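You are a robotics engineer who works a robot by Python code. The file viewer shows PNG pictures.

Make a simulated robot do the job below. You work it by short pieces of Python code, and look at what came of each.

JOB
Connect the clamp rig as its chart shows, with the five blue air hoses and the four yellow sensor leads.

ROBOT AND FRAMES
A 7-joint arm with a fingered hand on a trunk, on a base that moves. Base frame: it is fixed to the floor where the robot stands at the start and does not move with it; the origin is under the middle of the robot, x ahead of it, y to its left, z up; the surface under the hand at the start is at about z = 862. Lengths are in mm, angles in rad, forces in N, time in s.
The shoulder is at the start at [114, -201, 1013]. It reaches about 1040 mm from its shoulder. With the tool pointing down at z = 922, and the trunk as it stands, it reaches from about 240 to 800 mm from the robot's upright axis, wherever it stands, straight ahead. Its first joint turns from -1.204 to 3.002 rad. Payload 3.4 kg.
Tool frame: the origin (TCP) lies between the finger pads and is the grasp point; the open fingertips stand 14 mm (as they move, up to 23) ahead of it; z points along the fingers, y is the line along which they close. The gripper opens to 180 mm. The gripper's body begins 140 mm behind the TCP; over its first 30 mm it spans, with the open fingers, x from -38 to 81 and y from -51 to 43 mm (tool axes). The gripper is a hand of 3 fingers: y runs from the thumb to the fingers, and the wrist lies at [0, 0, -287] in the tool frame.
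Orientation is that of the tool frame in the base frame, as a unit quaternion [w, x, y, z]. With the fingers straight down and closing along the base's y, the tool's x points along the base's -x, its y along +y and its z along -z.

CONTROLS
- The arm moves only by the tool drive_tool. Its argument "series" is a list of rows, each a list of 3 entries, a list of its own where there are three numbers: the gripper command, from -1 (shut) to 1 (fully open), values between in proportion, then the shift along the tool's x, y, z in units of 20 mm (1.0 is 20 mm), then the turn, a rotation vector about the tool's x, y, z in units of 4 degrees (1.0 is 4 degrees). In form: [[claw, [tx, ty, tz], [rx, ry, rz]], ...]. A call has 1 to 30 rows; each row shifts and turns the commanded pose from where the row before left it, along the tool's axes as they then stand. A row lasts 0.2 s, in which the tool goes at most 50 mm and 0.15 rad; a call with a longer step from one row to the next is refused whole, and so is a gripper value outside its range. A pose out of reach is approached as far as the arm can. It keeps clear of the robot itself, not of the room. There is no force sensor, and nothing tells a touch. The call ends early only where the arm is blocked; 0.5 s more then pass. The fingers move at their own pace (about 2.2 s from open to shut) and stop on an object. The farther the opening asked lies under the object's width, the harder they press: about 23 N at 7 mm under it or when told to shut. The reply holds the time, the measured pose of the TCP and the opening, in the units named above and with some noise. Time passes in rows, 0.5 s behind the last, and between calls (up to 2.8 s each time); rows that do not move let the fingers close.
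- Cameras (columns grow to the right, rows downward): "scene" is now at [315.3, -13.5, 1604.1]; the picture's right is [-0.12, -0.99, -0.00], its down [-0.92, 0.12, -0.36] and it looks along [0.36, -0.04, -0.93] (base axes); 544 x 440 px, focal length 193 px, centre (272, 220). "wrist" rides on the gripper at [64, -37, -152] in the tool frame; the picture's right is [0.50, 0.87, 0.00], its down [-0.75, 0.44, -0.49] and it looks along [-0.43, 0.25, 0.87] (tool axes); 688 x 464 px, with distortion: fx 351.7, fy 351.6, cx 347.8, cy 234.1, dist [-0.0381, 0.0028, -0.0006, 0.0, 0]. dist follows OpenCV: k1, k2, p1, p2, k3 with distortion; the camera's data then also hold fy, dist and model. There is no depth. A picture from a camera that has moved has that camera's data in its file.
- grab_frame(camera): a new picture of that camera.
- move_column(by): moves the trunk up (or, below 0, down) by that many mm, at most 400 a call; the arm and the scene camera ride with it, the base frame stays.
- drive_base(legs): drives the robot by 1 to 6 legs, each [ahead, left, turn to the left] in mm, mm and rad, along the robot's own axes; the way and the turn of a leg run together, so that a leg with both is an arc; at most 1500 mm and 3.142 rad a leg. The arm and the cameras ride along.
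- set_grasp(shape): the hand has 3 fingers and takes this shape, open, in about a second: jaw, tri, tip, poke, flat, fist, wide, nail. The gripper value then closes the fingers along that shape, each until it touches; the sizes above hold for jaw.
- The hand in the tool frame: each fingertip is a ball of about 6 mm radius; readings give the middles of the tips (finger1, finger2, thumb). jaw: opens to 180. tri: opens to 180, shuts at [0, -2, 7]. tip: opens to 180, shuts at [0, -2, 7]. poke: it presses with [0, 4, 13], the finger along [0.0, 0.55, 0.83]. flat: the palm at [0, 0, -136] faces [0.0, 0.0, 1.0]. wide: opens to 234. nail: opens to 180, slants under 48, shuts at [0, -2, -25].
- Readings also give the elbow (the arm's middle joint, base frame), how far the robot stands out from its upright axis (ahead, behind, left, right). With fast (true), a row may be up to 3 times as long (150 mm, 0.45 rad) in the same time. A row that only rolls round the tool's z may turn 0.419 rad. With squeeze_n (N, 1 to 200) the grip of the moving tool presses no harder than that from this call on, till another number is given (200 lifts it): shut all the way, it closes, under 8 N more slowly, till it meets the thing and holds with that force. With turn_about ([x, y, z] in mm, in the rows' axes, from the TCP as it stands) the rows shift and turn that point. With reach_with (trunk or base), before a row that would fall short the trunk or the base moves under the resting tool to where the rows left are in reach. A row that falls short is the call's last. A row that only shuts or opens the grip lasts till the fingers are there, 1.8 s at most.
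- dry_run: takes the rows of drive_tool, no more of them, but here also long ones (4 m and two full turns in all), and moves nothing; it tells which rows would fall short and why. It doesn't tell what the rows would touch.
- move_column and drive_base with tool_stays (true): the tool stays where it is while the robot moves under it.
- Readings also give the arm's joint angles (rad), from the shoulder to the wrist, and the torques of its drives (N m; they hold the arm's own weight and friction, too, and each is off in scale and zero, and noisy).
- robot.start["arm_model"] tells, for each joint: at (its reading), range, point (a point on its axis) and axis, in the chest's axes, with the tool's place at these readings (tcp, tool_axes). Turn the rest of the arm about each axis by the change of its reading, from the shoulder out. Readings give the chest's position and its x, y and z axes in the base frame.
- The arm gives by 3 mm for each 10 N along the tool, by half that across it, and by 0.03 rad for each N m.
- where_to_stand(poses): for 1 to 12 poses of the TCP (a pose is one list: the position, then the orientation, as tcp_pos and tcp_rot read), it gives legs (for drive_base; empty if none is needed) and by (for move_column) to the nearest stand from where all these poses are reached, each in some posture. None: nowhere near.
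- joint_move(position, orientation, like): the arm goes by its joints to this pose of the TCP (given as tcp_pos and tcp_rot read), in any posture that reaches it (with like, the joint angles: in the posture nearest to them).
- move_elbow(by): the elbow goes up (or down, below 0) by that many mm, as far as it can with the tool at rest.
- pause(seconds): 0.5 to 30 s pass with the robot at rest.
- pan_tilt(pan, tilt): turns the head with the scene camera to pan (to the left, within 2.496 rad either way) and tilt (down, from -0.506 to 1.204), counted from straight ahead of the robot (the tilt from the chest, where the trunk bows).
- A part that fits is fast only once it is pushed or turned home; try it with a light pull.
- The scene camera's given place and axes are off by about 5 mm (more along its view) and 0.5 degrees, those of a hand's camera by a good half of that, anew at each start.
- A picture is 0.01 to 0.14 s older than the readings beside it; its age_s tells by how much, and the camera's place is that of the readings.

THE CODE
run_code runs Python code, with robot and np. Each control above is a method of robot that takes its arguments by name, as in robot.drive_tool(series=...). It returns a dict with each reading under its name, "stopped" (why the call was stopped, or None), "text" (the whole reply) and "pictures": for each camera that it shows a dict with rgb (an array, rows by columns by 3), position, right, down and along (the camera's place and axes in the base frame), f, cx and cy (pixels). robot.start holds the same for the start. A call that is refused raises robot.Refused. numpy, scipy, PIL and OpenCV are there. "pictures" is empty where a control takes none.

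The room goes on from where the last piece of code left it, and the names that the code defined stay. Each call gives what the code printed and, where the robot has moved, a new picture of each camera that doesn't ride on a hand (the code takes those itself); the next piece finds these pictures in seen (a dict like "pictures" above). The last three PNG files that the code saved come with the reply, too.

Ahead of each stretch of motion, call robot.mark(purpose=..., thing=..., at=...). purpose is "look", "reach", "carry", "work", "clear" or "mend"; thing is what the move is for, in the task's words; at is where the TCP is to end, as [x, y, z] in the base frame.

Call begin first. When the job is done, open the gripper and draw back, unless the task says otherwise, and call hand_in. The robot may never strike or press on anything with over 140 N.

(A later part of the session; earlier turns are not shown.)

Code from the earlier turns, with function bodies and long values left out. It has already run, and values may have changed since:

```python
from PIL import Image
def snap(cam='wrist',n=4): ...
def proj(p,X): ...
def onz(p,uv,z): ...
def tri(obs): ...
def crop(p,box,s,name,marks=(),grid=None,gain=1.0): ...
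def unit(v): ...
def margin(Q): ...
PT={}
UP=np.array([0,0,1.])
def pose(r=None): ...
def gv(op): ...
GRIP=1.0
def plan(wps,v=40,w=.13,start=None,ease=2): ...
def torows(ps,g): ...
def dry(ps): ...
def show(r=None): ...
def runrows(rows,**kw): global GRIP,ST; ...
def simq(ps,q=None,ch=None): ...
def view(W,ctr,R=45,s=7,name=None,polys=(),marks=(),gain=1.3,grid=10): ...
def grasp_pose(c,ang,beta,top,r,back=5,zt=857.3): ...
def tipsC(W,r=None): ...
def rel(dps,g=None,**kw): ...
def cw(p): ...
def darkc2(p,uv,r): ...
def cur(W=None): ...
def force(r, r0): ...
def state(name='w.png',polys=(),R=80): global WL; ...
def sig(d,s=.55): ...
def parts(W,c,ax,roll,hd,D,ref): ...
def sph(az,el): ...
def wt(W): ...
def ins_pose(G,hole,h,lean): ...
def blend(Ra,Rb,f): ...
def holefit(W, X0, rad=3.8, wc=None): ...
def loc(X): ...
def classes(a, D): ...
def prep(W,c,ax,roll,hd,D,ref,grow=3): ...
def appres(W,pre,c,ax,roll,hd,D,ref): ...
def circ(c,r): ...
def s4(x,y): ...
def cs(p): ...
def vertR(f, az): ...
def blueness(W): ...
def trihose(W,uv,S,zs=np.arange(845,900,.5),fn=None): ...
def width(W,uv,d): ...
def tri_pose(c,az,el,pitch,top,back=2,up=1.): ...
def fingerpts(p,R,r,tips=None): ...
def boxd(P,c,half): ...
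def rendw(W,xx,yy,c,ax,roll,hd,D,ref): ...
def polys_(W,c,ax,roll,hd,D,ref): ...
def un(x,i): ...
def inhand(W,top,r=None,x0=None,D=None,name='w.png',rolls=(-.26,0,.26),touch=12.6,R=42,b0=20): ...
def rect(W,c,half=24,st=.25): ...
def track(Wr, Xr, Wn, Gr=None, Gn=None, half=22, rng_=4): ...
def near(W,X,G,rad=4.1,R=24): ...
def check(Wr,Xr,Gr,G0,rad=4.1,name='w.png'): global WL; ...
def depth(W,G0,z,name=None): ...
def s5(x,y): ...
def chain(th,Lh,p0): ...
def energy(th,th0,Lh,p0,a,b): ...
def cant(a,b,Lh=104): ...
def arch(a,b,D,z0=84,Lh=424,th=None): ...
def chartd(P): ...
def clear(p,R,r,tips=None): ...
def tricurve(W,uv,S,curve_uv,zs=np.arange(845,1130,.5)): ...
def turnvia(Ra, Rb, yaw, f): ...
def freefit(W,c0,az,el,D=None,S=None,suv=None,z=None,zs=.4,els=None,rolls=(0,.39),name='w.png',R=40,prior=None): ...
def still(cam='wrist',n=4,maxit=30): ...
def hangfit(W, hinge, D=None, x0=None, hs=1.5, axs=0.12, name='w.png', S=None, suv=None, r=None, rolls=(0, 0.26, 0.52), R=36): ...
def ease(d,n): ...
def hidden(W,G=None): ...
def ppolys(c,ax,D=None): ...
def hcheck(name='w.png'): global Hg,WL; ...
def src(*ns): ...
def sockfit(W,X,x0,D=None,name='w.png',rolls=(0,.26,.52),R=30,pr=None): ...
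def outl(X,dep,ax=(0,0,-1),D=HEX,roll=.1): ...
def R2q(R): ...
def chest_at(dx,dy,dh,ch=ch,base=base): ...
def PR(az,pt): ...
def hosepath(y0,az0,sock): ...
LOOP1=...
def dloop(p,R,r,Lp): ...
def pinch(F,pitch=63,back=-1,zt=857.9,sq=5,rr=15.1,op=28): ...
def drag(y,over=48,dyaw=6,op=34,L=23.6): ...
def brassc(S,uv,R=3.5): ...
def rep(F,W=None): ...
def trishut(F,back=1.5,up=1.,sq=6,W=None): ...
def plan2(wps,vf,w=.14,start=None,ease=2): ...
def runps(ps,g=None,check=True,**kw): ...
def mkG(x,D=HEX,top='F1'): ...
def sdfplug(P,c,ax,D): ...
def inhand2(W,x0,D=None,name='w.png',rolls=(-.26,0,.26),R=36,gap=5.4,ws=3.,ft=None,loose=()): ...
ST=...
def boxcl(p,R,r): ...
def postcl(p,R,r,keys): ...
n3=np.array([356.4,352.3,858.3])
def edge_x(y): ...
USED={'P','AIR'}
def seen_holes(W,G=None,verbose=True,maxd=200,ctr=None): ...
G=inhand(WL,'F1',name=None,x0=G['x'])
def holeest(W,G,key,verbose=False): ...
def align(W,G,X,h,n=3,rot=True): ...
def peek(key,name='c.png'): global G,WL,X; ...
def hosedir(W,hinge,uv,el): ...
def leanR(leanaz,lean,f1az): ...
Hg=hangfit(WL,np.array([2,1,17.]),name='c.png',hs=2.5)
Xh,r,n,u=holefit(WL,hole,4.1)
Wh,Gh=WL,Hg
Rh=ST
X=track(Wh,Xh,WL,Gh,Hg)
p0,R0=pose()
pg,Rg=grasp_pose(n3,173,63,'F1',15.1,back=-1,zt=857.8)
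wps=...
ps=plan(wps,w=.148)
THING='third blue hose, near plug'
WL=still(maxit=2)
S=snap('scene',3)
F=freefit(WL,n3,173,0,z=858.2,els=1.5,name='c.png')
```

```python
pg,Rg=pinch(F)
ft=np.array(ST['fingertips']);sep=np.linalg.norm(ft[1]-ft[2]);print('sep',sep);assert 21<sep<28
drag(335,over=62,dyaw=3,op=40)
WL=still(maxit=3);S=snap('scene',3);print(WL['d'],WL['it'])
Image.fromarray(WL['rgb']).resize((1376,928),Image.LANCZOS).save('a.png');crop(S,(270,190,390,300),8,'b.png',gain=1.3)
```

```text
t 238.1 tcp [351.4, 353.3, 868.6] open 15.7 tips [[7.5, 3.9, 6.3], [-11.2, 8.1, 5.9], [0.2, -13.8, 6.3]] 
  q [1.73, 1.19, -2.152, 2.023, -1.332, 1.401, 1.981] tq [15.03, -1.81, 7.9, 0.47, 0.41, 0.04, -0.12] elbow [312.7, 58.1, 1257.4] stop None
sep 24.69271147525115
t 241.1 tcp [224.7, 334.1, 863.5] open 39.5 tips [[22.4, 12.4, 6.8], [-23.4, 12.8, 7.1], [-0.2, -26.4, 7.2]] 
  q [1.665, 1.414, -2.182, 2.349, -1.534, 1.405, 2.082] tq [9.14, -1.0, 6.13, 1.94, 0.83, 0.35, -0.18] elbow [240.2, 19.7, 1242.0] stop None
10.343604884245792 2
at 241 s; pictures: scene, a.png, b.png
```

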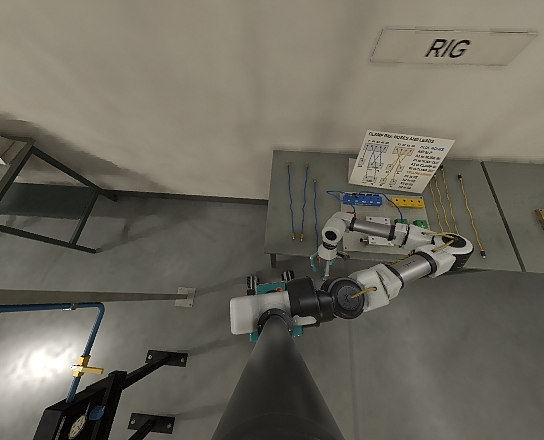

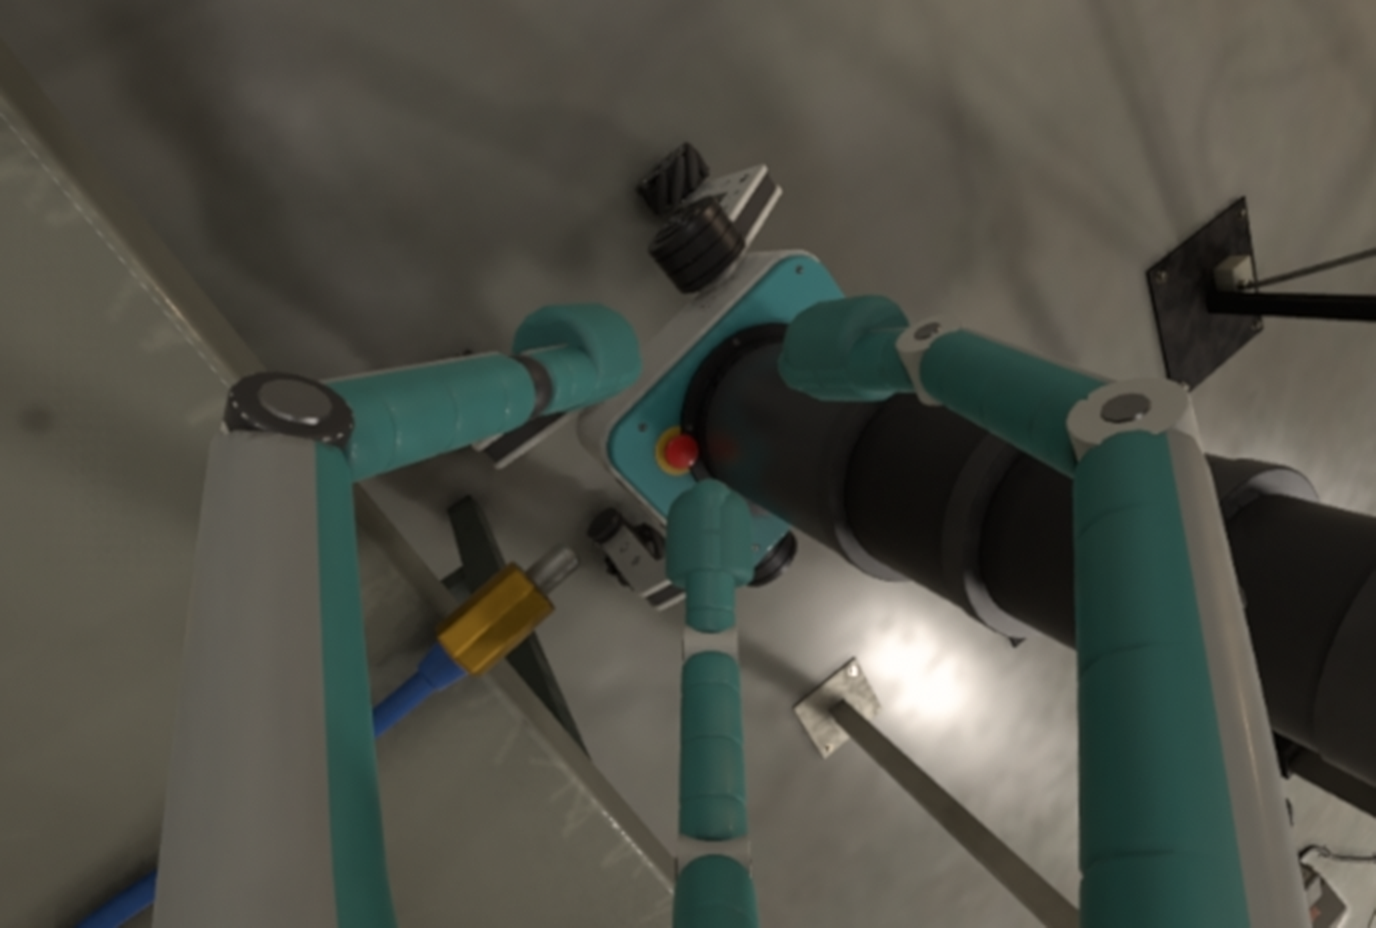

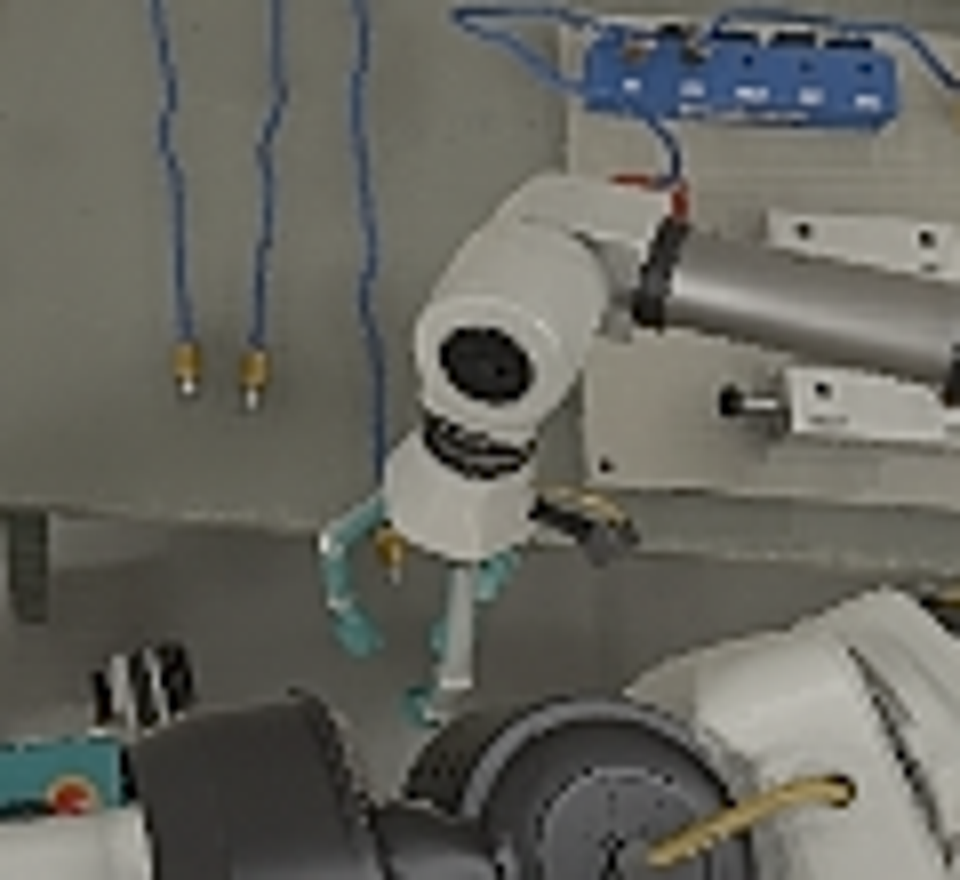

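```python
Wc=cw(WL);F=freefit(WL,onz(Wc,(248,308),857),178,-5,z=857.5,zs=1,name='c.png');print(F['c'],F['az'],F['el'],edge_x(F['c'][1]))
for back in (0,-3):
  for zt in (857,856,855):
    pg,Rg=grasp_pose(F['c'],F['az'],63,'F1',15.1,back=back,zt=zt);print(back,zt,clear(pg,Rg,15.1),clear(pg+[0,0,1],Rg,20))
```

```text
fit [294.76, 338.3, 858.62, 178.81, -5.78, -0.0, -0.45, 0.22] 0.0584
  fit [294.76, 338.32, 858.59, 178.81, -5.75, -0.0, -0.45, 0.22] 0.0584
[294.76 338.3  858.62] 178.80534313552204 -5.784938871276621 302.2867710645323
0 857 {'table': 2.9} {'table': 1.2}
0 856 {'table': 2.1} {'table': 0.4}
0 855 {'table': 1.3} {'table': -0.4}
-3 857 {'table': 4.7} {'table': 3.2}
-3 856 {'table': 3.9} {'table': 2.4}
-3 855 {'table': 3.2} {'table': 1.5}
at 241 s; pictures: c.png
```

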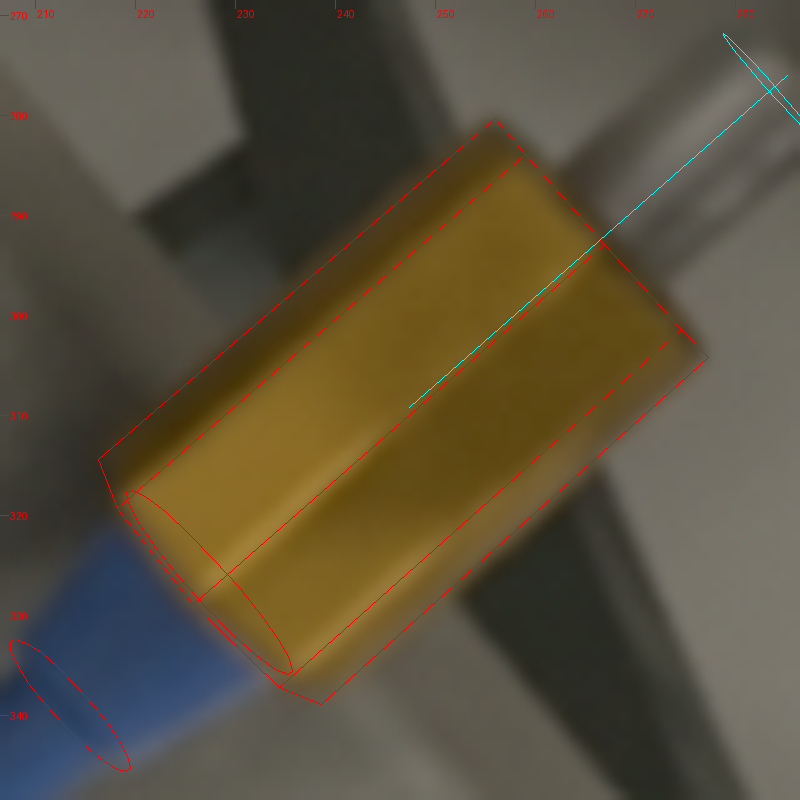

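```python
pg,Rg=grasp_pose(F['c'],F['az'],63,'F1',15.1,back=-2,zt=856.)
robot.mark(purpose='mend',thing=THING,at=pg.tolist())
ps=plan([(pg+[-25,0,8],Rg),(pg+[0,0,1],Rg)],v=18,start=cur(WL),ease=1);rows=torows(ps,[gv(40)]*(len(ps)-2)+[gv(28)])
rows+=[[-1,(Rg.T@[0,0,-.5]/20).tolist(),[0,0,0]]]*2+[[-1,[0,0,0],[0,0,0]]]
runrows(rows,squeeze_n=5);show();im=state('c.png',R=55)
```

```text
t 244.0 tcp [289.6, 339.2, 867.2] open 13.1 tips [[8.3, 3.5, 7.8], [-11.1, 7.0, 7.5], [0.3, -14.5, 6.4]] 
  q [1.667, 1.306, -2.114, 2.194, -1.442, 1.429, 2.004] tq [12.51, 0.23, 7.32, 1.49, 0.85, 0.35, -0.08] elbow [277.1, 38.7, 1245.0] stop None
tool [289.21 337.27 866.23] tipsW [[277.7, 336.3, 863.3], [291.5, 348.9, 856.8], [292.3, 324.5, 857.3]] radii [ 9.01 13.12 14.5 ] seps [19.7, 19.7, 24.4]
at 244 s; pictures: scene, c.png
```

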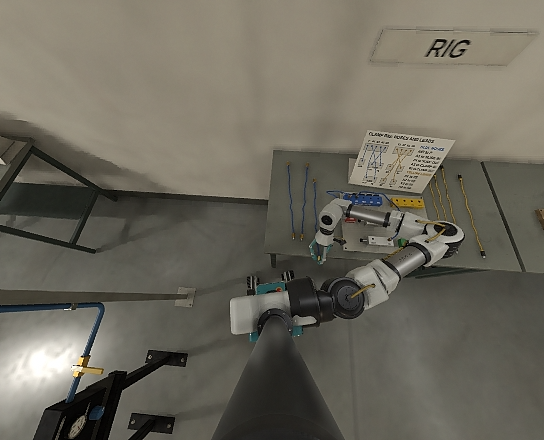

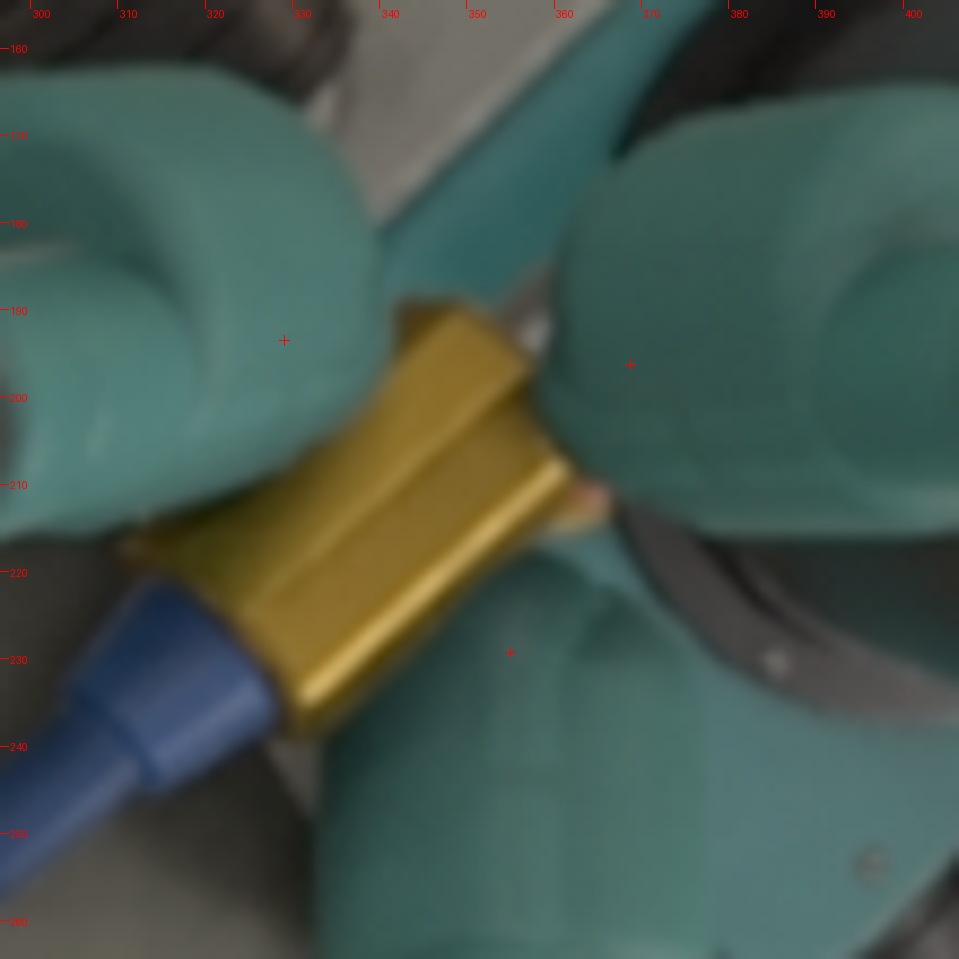

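```python
def drag(y,over=60,dyaw=3,op=40,L=23.6,down=24,pitch=72,lift=1.5):
    p,R=pose();ft=np.array(ST['fingertips'])@R.T+p;m=(ft[1]+ft[2])/2;az=np.degrees(np.arctan2(R[1,2],R[0,2]))
    d=np.array([edge_x(y)-over-L/2-1+5-m[0],y-m[1],0]);R1=PR(az+dyaw,63);R2=PR(az+dyaw,pitch)
    robot.mark(purpose='carry',thing=THING,at=(p+d).tolist())
    k=max(.3,1-50/abs(d[0]))
    ps=plan([(p+d*k*.4+[0,0,lift],R),(p+d*k+[0,0,lift],R1),(p+d*(k+1)/2+[0,0,0],R1),(p+d+[0,0,-down],R2)],v=22);print([min(clear(a,b,15).values(),default=99) for a,b in ps])
    rows=torows(ps,-1)+[[gv(op),[0,0,0],[0,0,0]]]
    runrows(rows);show()
drag(335)
WL=still(maxit=4);S=snap('scene',3);print(WL['d'],WL['it'])
Image.fromarray(WL['rgb']).resize((1376,928),Image.LANCZOS).save('a.png');crop(S,(270,190,390,300),8,'b.png',gain=1.3)
```

```text
[4.0, 8.2, 15.2, 23.6, 99, 99, 99]
t 246.5 tcp [233.0, 335.1, 841.7] open 40.3 tips [[22.5, 12.7, 7.0], [-22.8, 12.6, 7.1], [-0.4, -27.3, 6.7]] 
  q [1.606, 1.426, -2.142, 2.443, -1.733, 1.354, 2.147] tq [8.71, 0.62, 5.6, 2.55, 0.88, 0.32, -0.14] elbow [231.9, 17.2, 1236.1] stop None
1.4380885773312428 3
at 247 s; pictures: scene, a.png, b.png
```

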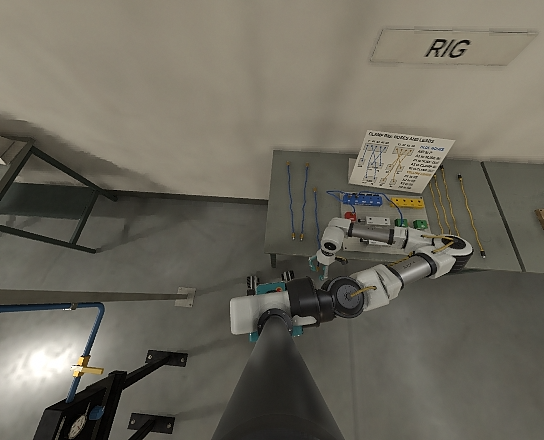

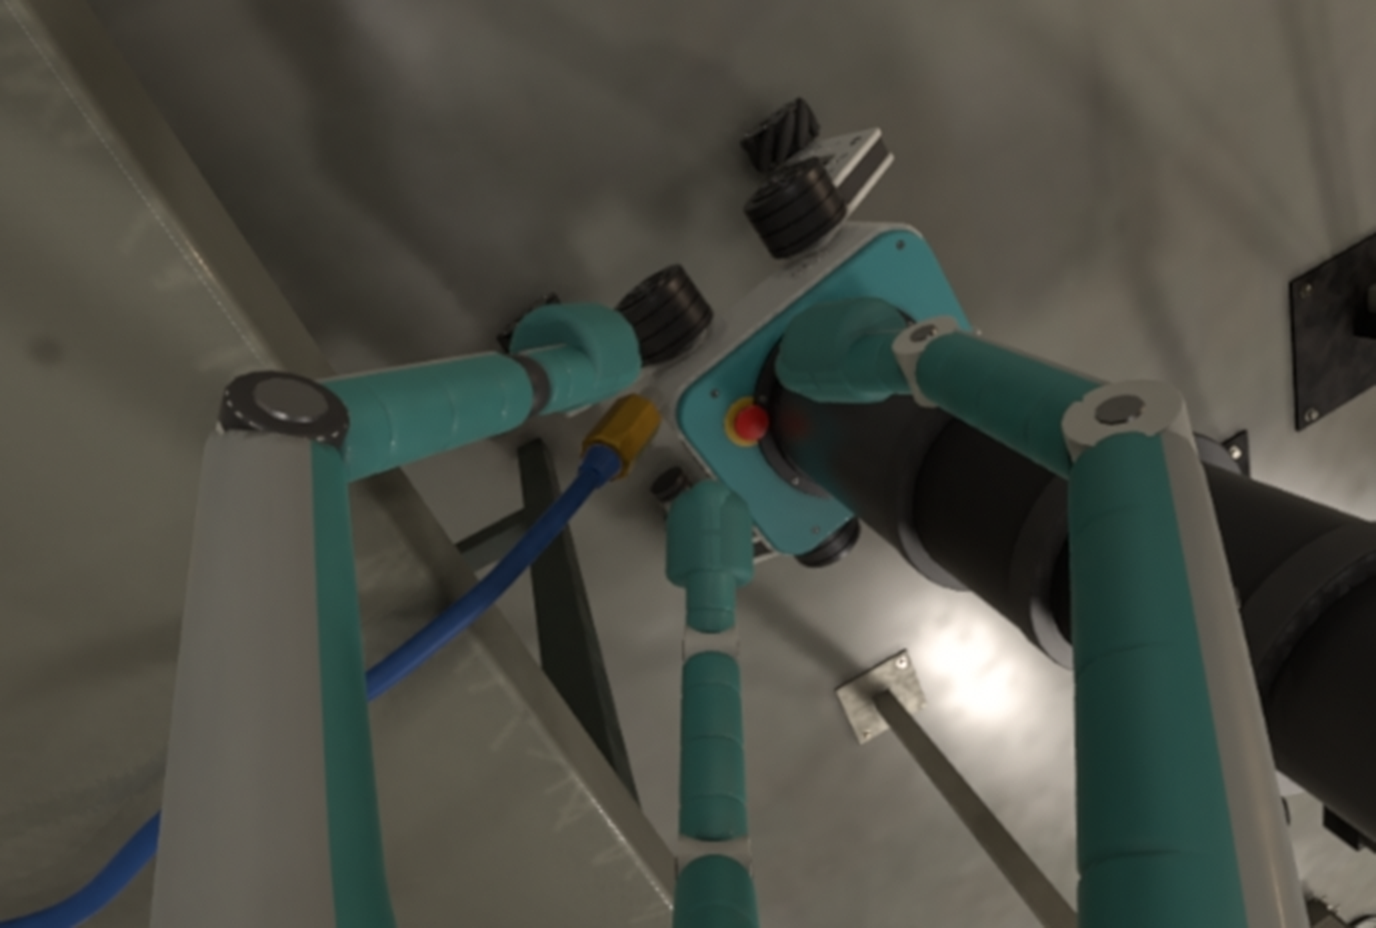

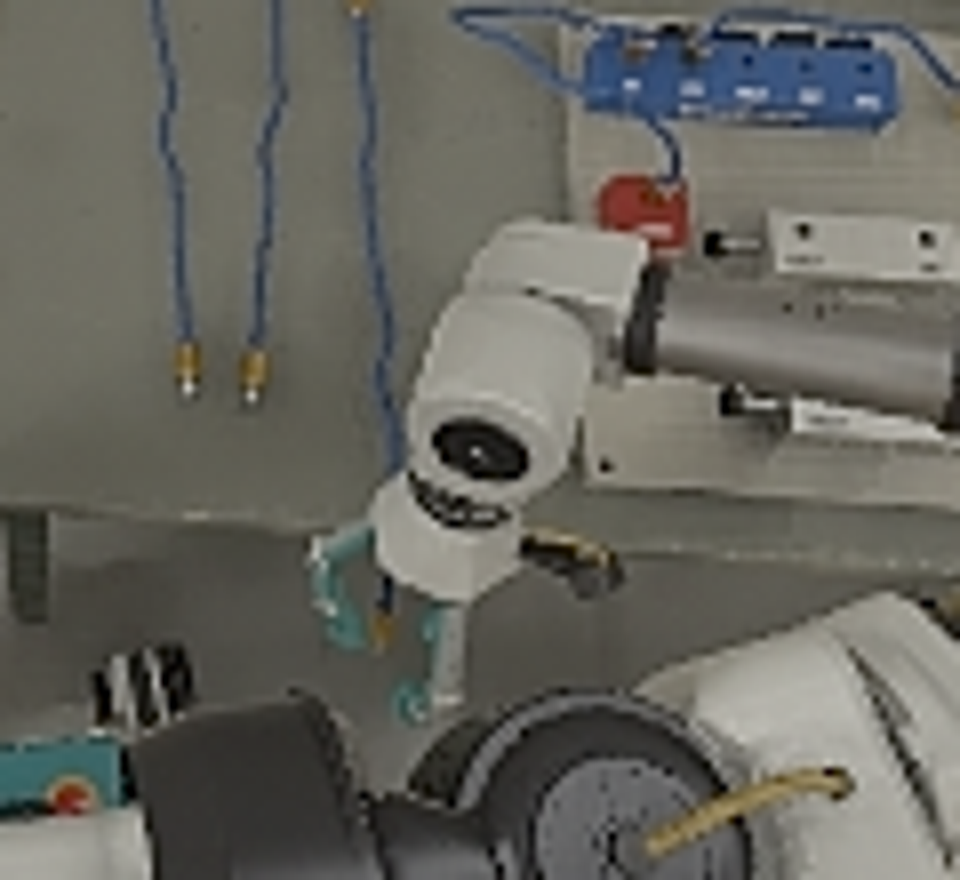

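```python
Wc=cw(WL);W44=WL
F=freefit(WL,onz(Wc,(312,216),802),178,-50,name='c.png');print(F['c'],F['az'],F['el'],edge_x(F['c'][1]))
def bestpitch(c,az,el,r=20.5,need=4,lo=None):
    for pt in np.arange(max(50,-el+8) if lo is None else lo,115,1.):
        pg,Rg=tri_pose(c,az,el,pt,'F1',back=0,up=0)
        if min(clear(pg,Rg,r).values(),default=99)>=need: return pt
for dz in (0,4): print([(az,bestpitch(F['c']+[0,0,dz],az,F['el'])) for az in (F['az'],F['az']-6,176)])
```

```text
fit [251.51, 341.1, 798.45, 179.74, -48.03, -0.03, -0.81, 0.37] 0.0171
  fit [251.51, 341.1, 798.46, 179.73, -48.03, 0.75, -0.92, 0.43] 0.017
[251.51 341.1  798.46] 179.7312398733126 -48.033227945064986 302.49951873360123
[(np.float64(179.7312398733126), np.float64(82.033227945065)), (np.float64(173.7312398733126), np.float64(81.033227945065)), (176, np.float64(80.033227945065))]
[(np.float64(179.7312398733126), np.float64(81.033227945065)), (np.float64(173.7312398733126), np.float64(79.033227945065)), (176, np.float64(78.033227945065))]
at 247 s; pictures: c.png
```

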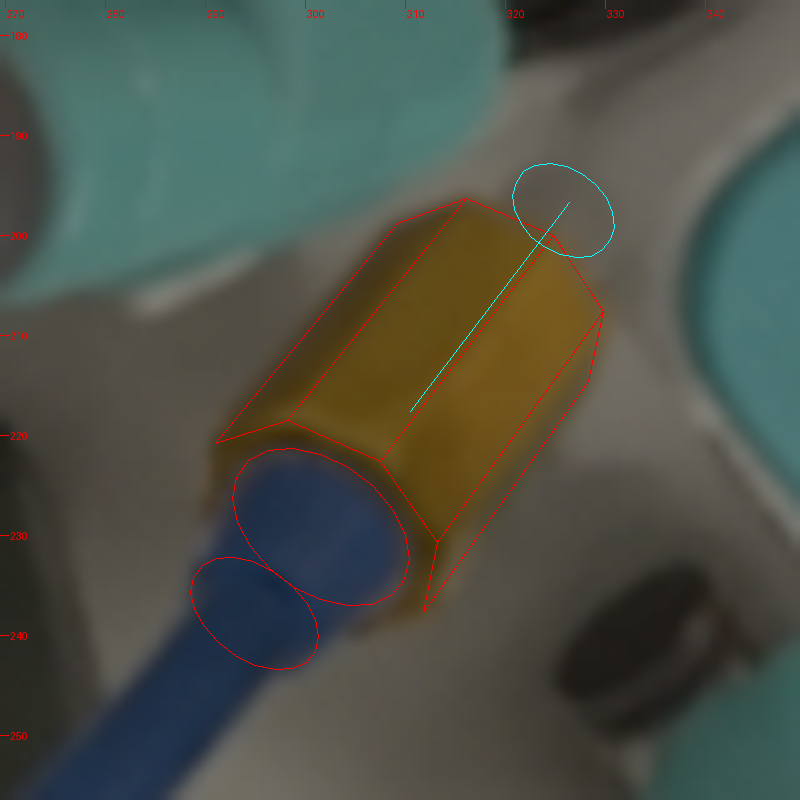

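```python
def approach(c,az,el,pt,op=30,back=.5):
    global WL,F
    pg,Rg=tri_pose(c,az,el,pt,'F1',back=back,up=0);robot.mark(purpose='reach',thing=THING,at=pg.tolist())
    ps=plan([(pg-Rg[:,2]*20+[-4,0,0],Rg),(pg,Rg)],v=18,w=.12,start=cur(WL),ease=1);print([min(clear(p,R,21).values(),default=99) for p,R in ps])
    runps(ps,g=gv(op));Wo,Fo=WL,F
    WL=still(maxit=2);F=freefit(WL,c,F['az'],F['el'],name='c.png',D=F['D']);print(F['c'],F['az'],F['el']);rep(F);print(tri([(cw(Wo),proj(cw(Wo),Fo['c'])),(cw(WL),proj(cw(WL),F['c']))]))
o=np.array(Wc['position']);c=F['c']+unit(o-F['c'])*4
approach(c,178,F['el'],80)
```

```text
[99, 23.6, 14.6, 7.2, 4.5]
t 248.1 tcp [252.8, 340.5, 810.5] open 30.3 tips [[19.1, 11.5, 7.3], [-17.6, 10.4, 6.8], [-0.4, -21.2, 6.3]] 
  q [1.63, 1.405, -2.241, 2.456, -1.911, 1.237, 2.285] tq [8.29, 0.02, 5.3, 2.61, 0.69, 0.26, -0.1] elbow [237.8, 21.3, 1236.7] stop None
  rows 4 err [-0.23  0.79  0.71] [0.02 0.39 0.02]
  fit [251.34, 338.06, 807.12, 177.77, -48.95, -0.02, 0.09, -0.09] 0.0418
  fit [251.34, 338.06, 807.13, 177.78, -48.95, 0.77, 0.11, -0.1] 0.0419
[251.34 338.06 807.12] 177.7742719528979 -48.94806514793517
along [15.2 -1.8 -2.7] dist [16.6 21.8 20.6] centre off [ 0.84 -1.05  3.97]
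(array([251.3 , 337.76, 807.86]), [0.0011319151689861203, 0.0011319151690356445])
at 248 s; pictures: scene, c.png
```

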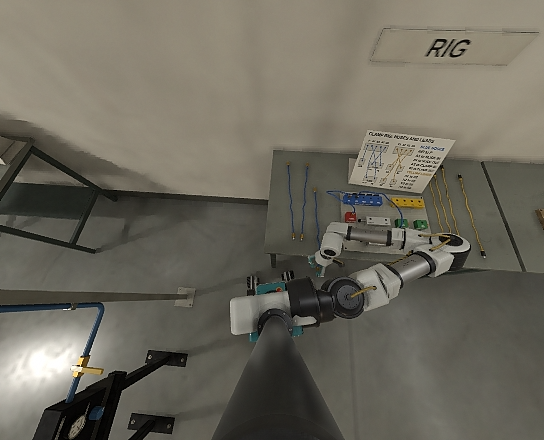

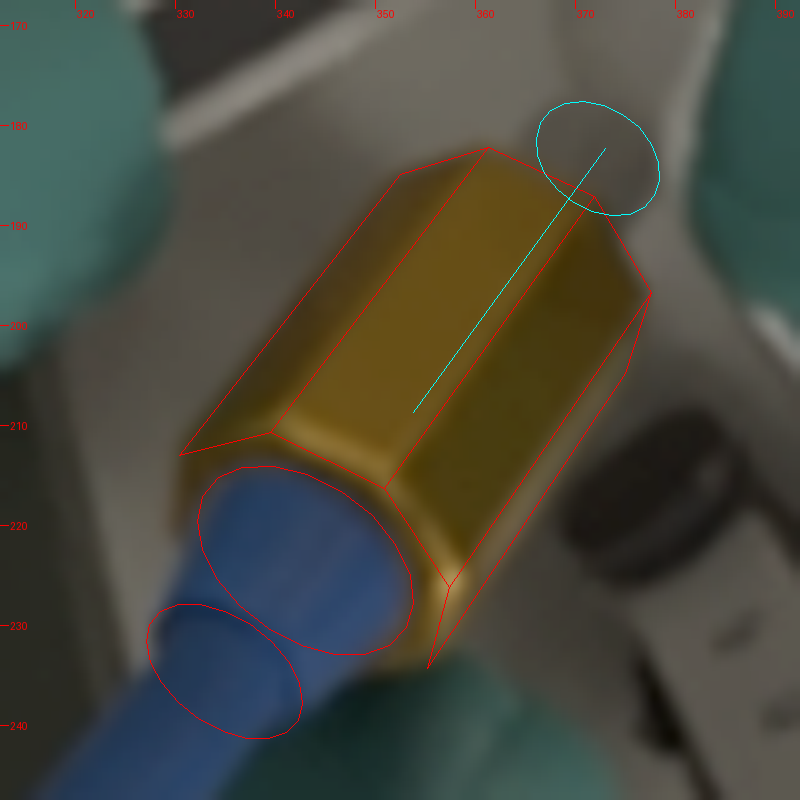

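```python
def shut(az,pt,back=0,up=0,sq=6,b0=26):
    global WL,G
    pg,Rg=tri_pose(F['c'],az,F['el'],pt,'F1',back=back,up=up);print(clear(pg,Rg,20.5),clear(pg,Rg,14))
    ps=plan([(pg,Rg)],v=5,w=.06,start=cur(WL),ease=1);rows=torows(ps,GRIP);rows[-1][0]=-1;rows+=[[-1,[0,0,0],[0,0,0]]]*2
    runrows(rows,squeeze_n=sq);show();WL=snap('wrist',3);G=inhand(WL,'F1',name='c.png',b0=b0,D=F['D'])
shut(176,78,back=-.5)
```

```text
{'table': 5.9} {'table': 8.2}
t 249.5 tcp [251.7, 338.4, 814.9] open 13.6 tips [[10.9, 6.9, 7.5], [-10.4, 7.2, 6.5], [0.2, -11.2, 6.7]] 
  q [1.639, 1.424, -2.224, 2.442, -1.859, 1.251, 2.272] tq [7.97, -0.57, 5.71, 2.7, 0.8, 0.25, -0.09] elbow [232.9, 23.0, 1234.1] stop None
  fit [0.24, 0.31, 1.18, 25.07, -1.15, -0.12, 0.26, -0.2] 0.057 [10.58 11.02 13.09] tip [ 8.82  6.74 28.28]
  fit [0.24, 0.31, 1.18, 25.07, -1.15, -0.12, 0.25, -0.2] 0.057 [10.58 11.02 13.09] tip [ 8.82  6.74 28.29]
  fit [0.24, 0.31, 1.18, 25.07, -1.15, -0.12, 0.25, -0.2] 0.057 [10.58 11.02 13.09] tip [ 8.82  6.74 28.29]
centre [-0.03  2.17  7.01] axis [0.38 0.19 0.91] tip [ 8.82  6.74 28.28]
at 250 s; pictures: scene, c.png
```

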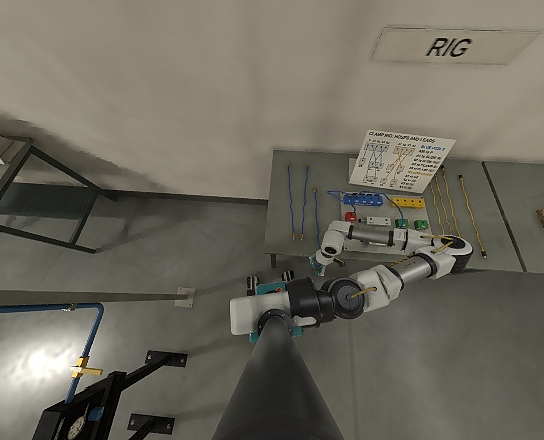

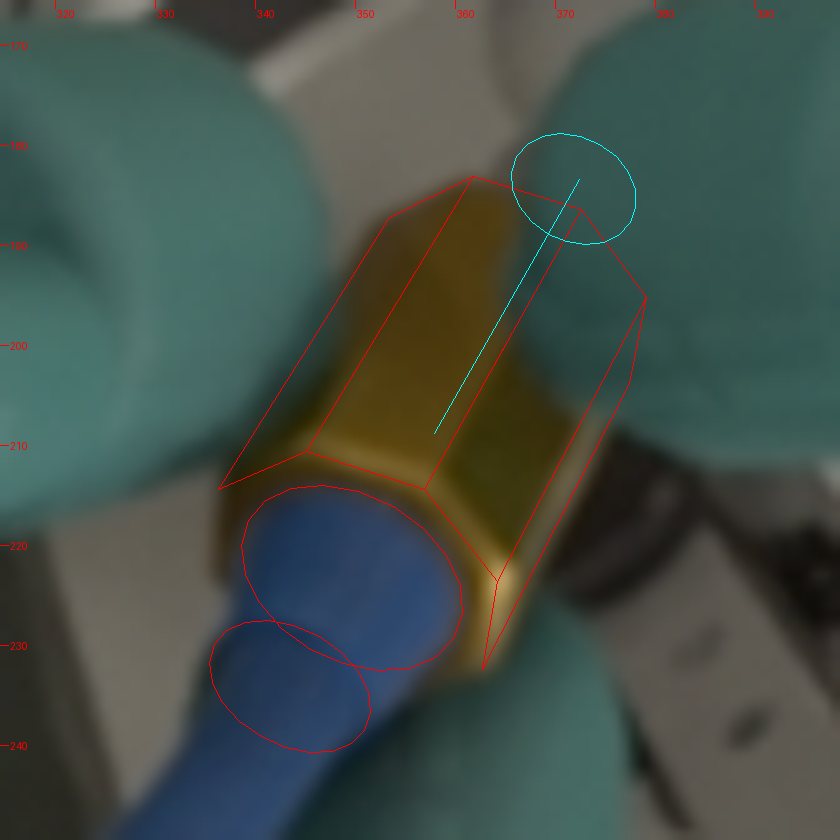

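```python
crop(S,(340,175,430,255),11,'b.png',gain=1.3,grid=10)
Sc=cs(S)
def arch(A,B,L,phi,n=40):
    # pinned elastica between two hinges, turned by phi (deg, to the left of A->B) from upright
    from scipy.optimize import brentq
    A=np.array(A,float);B=np.array(B,float);d=np.linalg.norm(B-A);s=(np.arange(200)+.5)/200
    th=brentq(lambda t:np.mean(np.cos(t*np.cos(np.pi*s)))-d/L,0.01,2.3);an=th*np.cos(np.pi*s);x=np.r_[0,np.cumsum(np.cos(an))]*L/200;h=np.r_[0,np.cumsum(np.sin(an))]*L/200
    e=unit(B-A);l=unit(np.cross(UP,e));u=np.cos(np.radians(phi))*UP+np.sin(np.radians(phi))*l
    return (A+x[:,None]*e+h[:,None]*u)[::200//n]
HA=lambda k:loc(PT[k])+[0,0,31.7]
view(Sc,(385,215),42,11,'c.png',polys=[(arch(HA('A1'),HA('SIN'),420,ph),c) for ph,c in((0,'red'),(20,'yellow'),(40,'cyan'))])
hole=loc(PT['B1']);p0,R0=cur(WL);pi,Ri=ins_pose(G,hole,20,305)
wps=[((268,325,1000),PR(187,80)),((258,290,1200),PR(215,85)),((240,250,1310),PR(245,90)),((228,120,1300),PR(272,90)),((232,50,1215),PR(288,93)),((300,45,1130),PR(297,98)),((480,55,1100),PR(305,105)),(pi+[-15,0,85],Ri),(pi,Ri)]
ps=plan2(wps,lambda p,f:min(np.interp(p[2],[1130,1270],[42,20]) if f<.4 else 40,np.interp(np.linalg.norm(p-pi),[0,120],[14,40])),start=(p0,R0));print(len(ps),dry(ps))
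```

```text
40 would fall short: row 2, 3, 4, 5, 6, 7 (row 2: joint 4 at its end (1 is at the shoulder); short by 50.0 mm and 0.07 rad; another posture of the arm reaches the last pose; with reach_with the robot looks for a place from which the rows are in reach)
fingertips at the last pose, as now bent (base frame): [[626.0, 60.0, 939.0], [607.0, 67.0, 946.0], [624.0, 79.0, 946.0]]
at 250 s; pictures: scene, b.png, c.png
```

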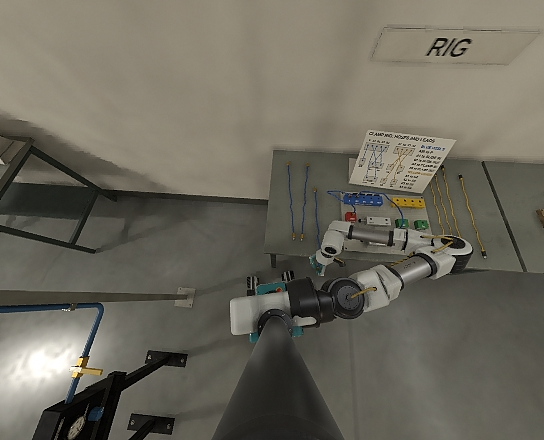

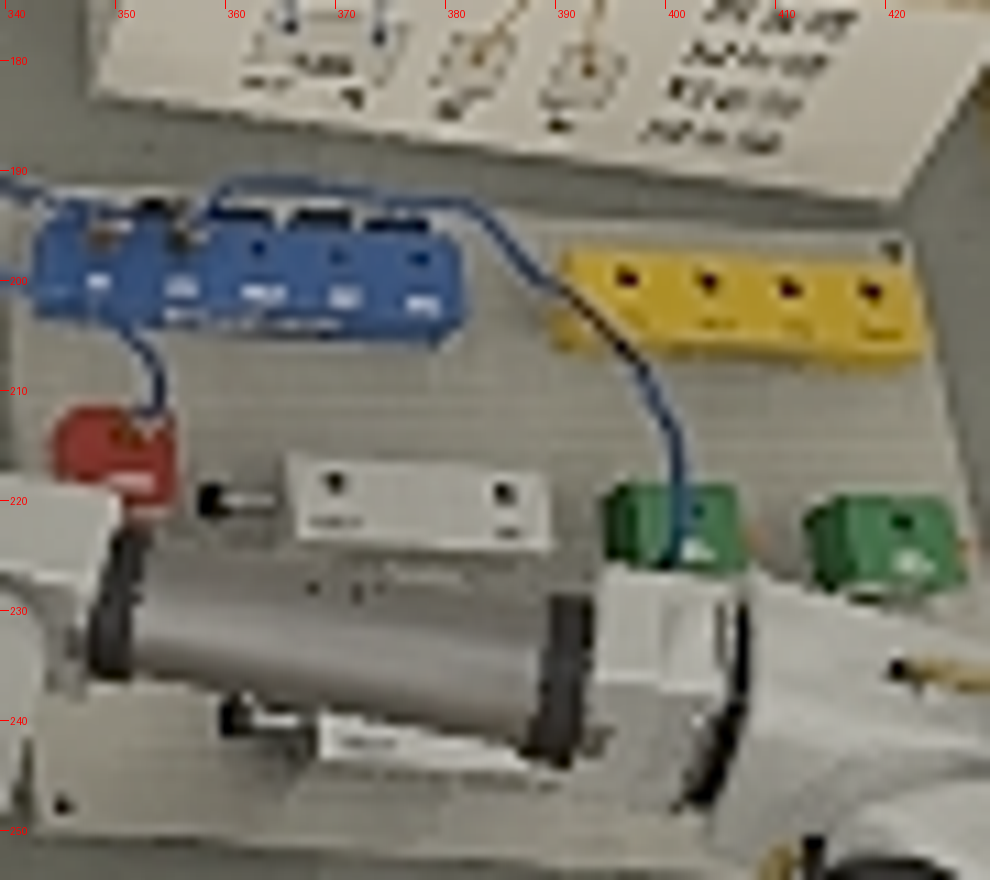

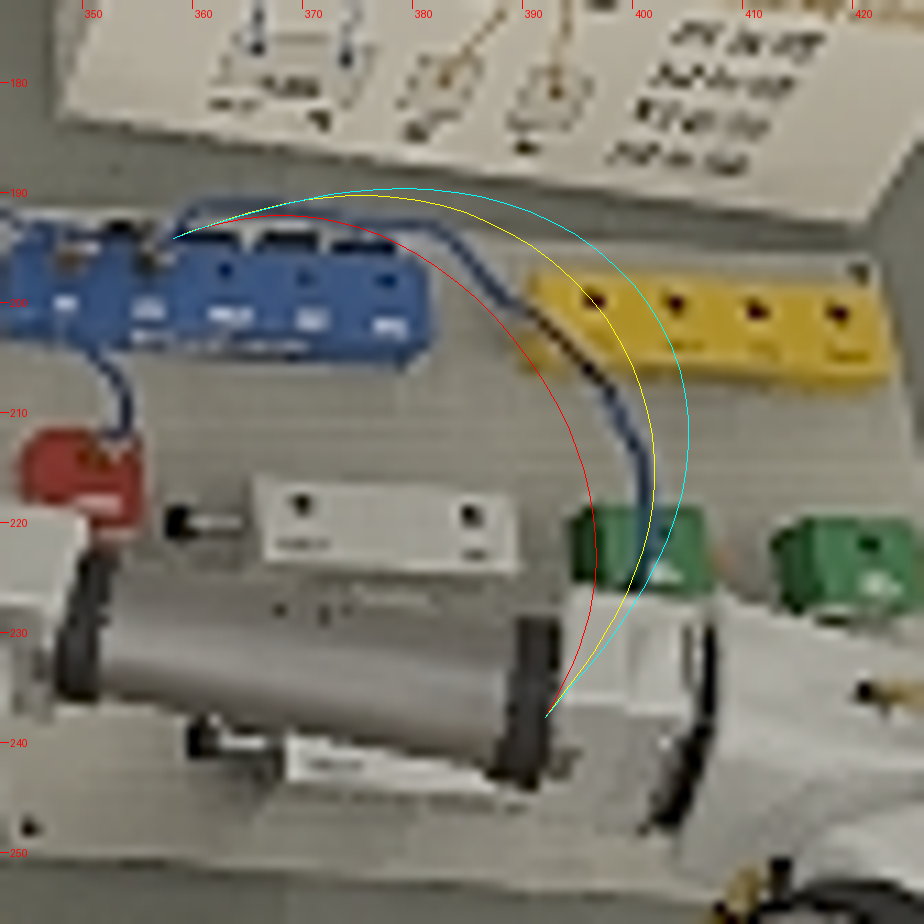

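```python
def carrypath(p0,R0,pi,Ri,w1=(300,300,960),w2=(290,270,1170),w3=(245,245,1310),ye=50):
    wps=[(w1,PR(185,74)),(w2,PR(210,82)),(w3,PR(245,90)),((228,ye+75,1300),PR(272,90)),((232,ye,1215),PR(288,93)),((300,ye-5,1140),PR(297,98)),((480,(ye+pi[1])/2,1120),PR(305,105)),(pi+[-12,0,100],Ri),(pi,Ri)]
    return plan2(wps,lambda p,f:min(np.interp(p[2],[1130,1270],[42,20]) if f<.4 else 40,np.interp(np.linalg.norm(p-pi),[0,120],[14,40])),start=(p0,R0))
for w1,w2 in (((300,300,960),(290,270,1170)),((320,290,940),(305,255,1160))):
    ps=carrypath(p0,R0,pi,Ri,w1,w2);print(len(ps),dry(ps)[:250]);print([round(float(margin(q)),2) for q,e,el in simq(ps)])
```

```text
40 every row is in reach
fingertips at the last pose, as now bent (base frame): [[626.0, 60.0, 939.0], [607.0, 67.0, 946.0], [624.0, 79.0, 945.0]]
[0.09, 0.08, 0.08, 0.08, 0.09, 0.09, 0.11, 0.12, 0.04, 0.0, 0.0, 0.0, 0.0, 0.0, 0.0, 0.0, 0.0, 0.0, 0.0, 0.0, 0.0, 0.0, 0.0, 0.0, 0.0, 0.0, 0.08, 0.17, 0.2, 0.2, 0.19, 0.27, 0.32, 0.34, 0.28, 0.16, 0.08, 0.03, 0.0, 0.0]
40 every row is in reach
fingertips at the last pose, as now bent (base frame): [[626.0, 59.0, 939.0], [607.0, 67.0, 946.0], [624.0, 79.0, 945.0]]
[0.09, 0.09, 0.1, 0.12, 0.13, 0.15, 0.16, 0.13, 0.04, 0.0, 0.0, 0.0, 0.0, 0.0, 0.0, 0.0, 0.0, 0.0, 0.0, 0.0, 0.0, 0.0, 0.0, 0.0, 0.0, 0.0, 0.07, 0.16, 0.2, 0.19, 0.18, 0.26, 0.32, 0.34, 0.29, 0.16, 0.08, 0.03, 0.0, 0.0]
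at 250 s; pictures: scene
```

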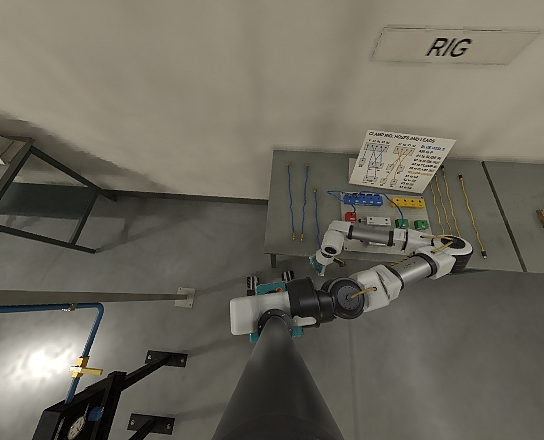

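```python
ps=carrypath(p0,R0,pi,Ri,(292,305,965),(292,268,1170));print([min(clear(p,R,14).values(),default=99) for p,R in ps[:6]])
robot.mark(purpose='carry',thing='third blue hose to B1',at=pi.tolist())
runps(ps)
WL=snap('wrist',2);S=snap('scene',1)
G=inhand(WL,'F1',name='c.png',x0=G['x']+[2,0,0,-2,0,0,0,0])
Image.fromarray(WL['rgb']).resize((1376,928),Image.LANCZOS).save('a.png');crop(S,(310,160,430,290),8,'b.png',gain=1.3)
```

```text
[8.4, 9.6, 16.1, 99, 99, 99]
t 262.6 tcp [622.4, 67.5, 949.1] open 12.7 tips [[9.3, 4.4, 6.6], [-10.5, 7.9, 7.7], [0.7, -9.0, 6.9]] 
  q [-1.093, 2.276, -0.04, 0.747, -0.197, 1.546, -1.754] tq [21.54, 9.18, 3.38, -7.41, 0.74, 0.55, -0.08] elbow [379.7, 118.0, 1329.4] stop None
  rows 39 err [1.7  3.32 2.14] [-0.26 -0.29  0.59]
  fit [1.89, -2.05, 0.95, 25.85, 0.62, 0.43, -0.0, 0.02] 0.0516 [11.48 10.62 10.27] tip [ 7.2   6.78 30.79]
centre [-1.54  1.44  9.65] axis [0.37 0.23 0.9 ] tip [ 7.2   6.78 30.79]
at 263 s; pictures: scene, c.png, a.png, b.png
```

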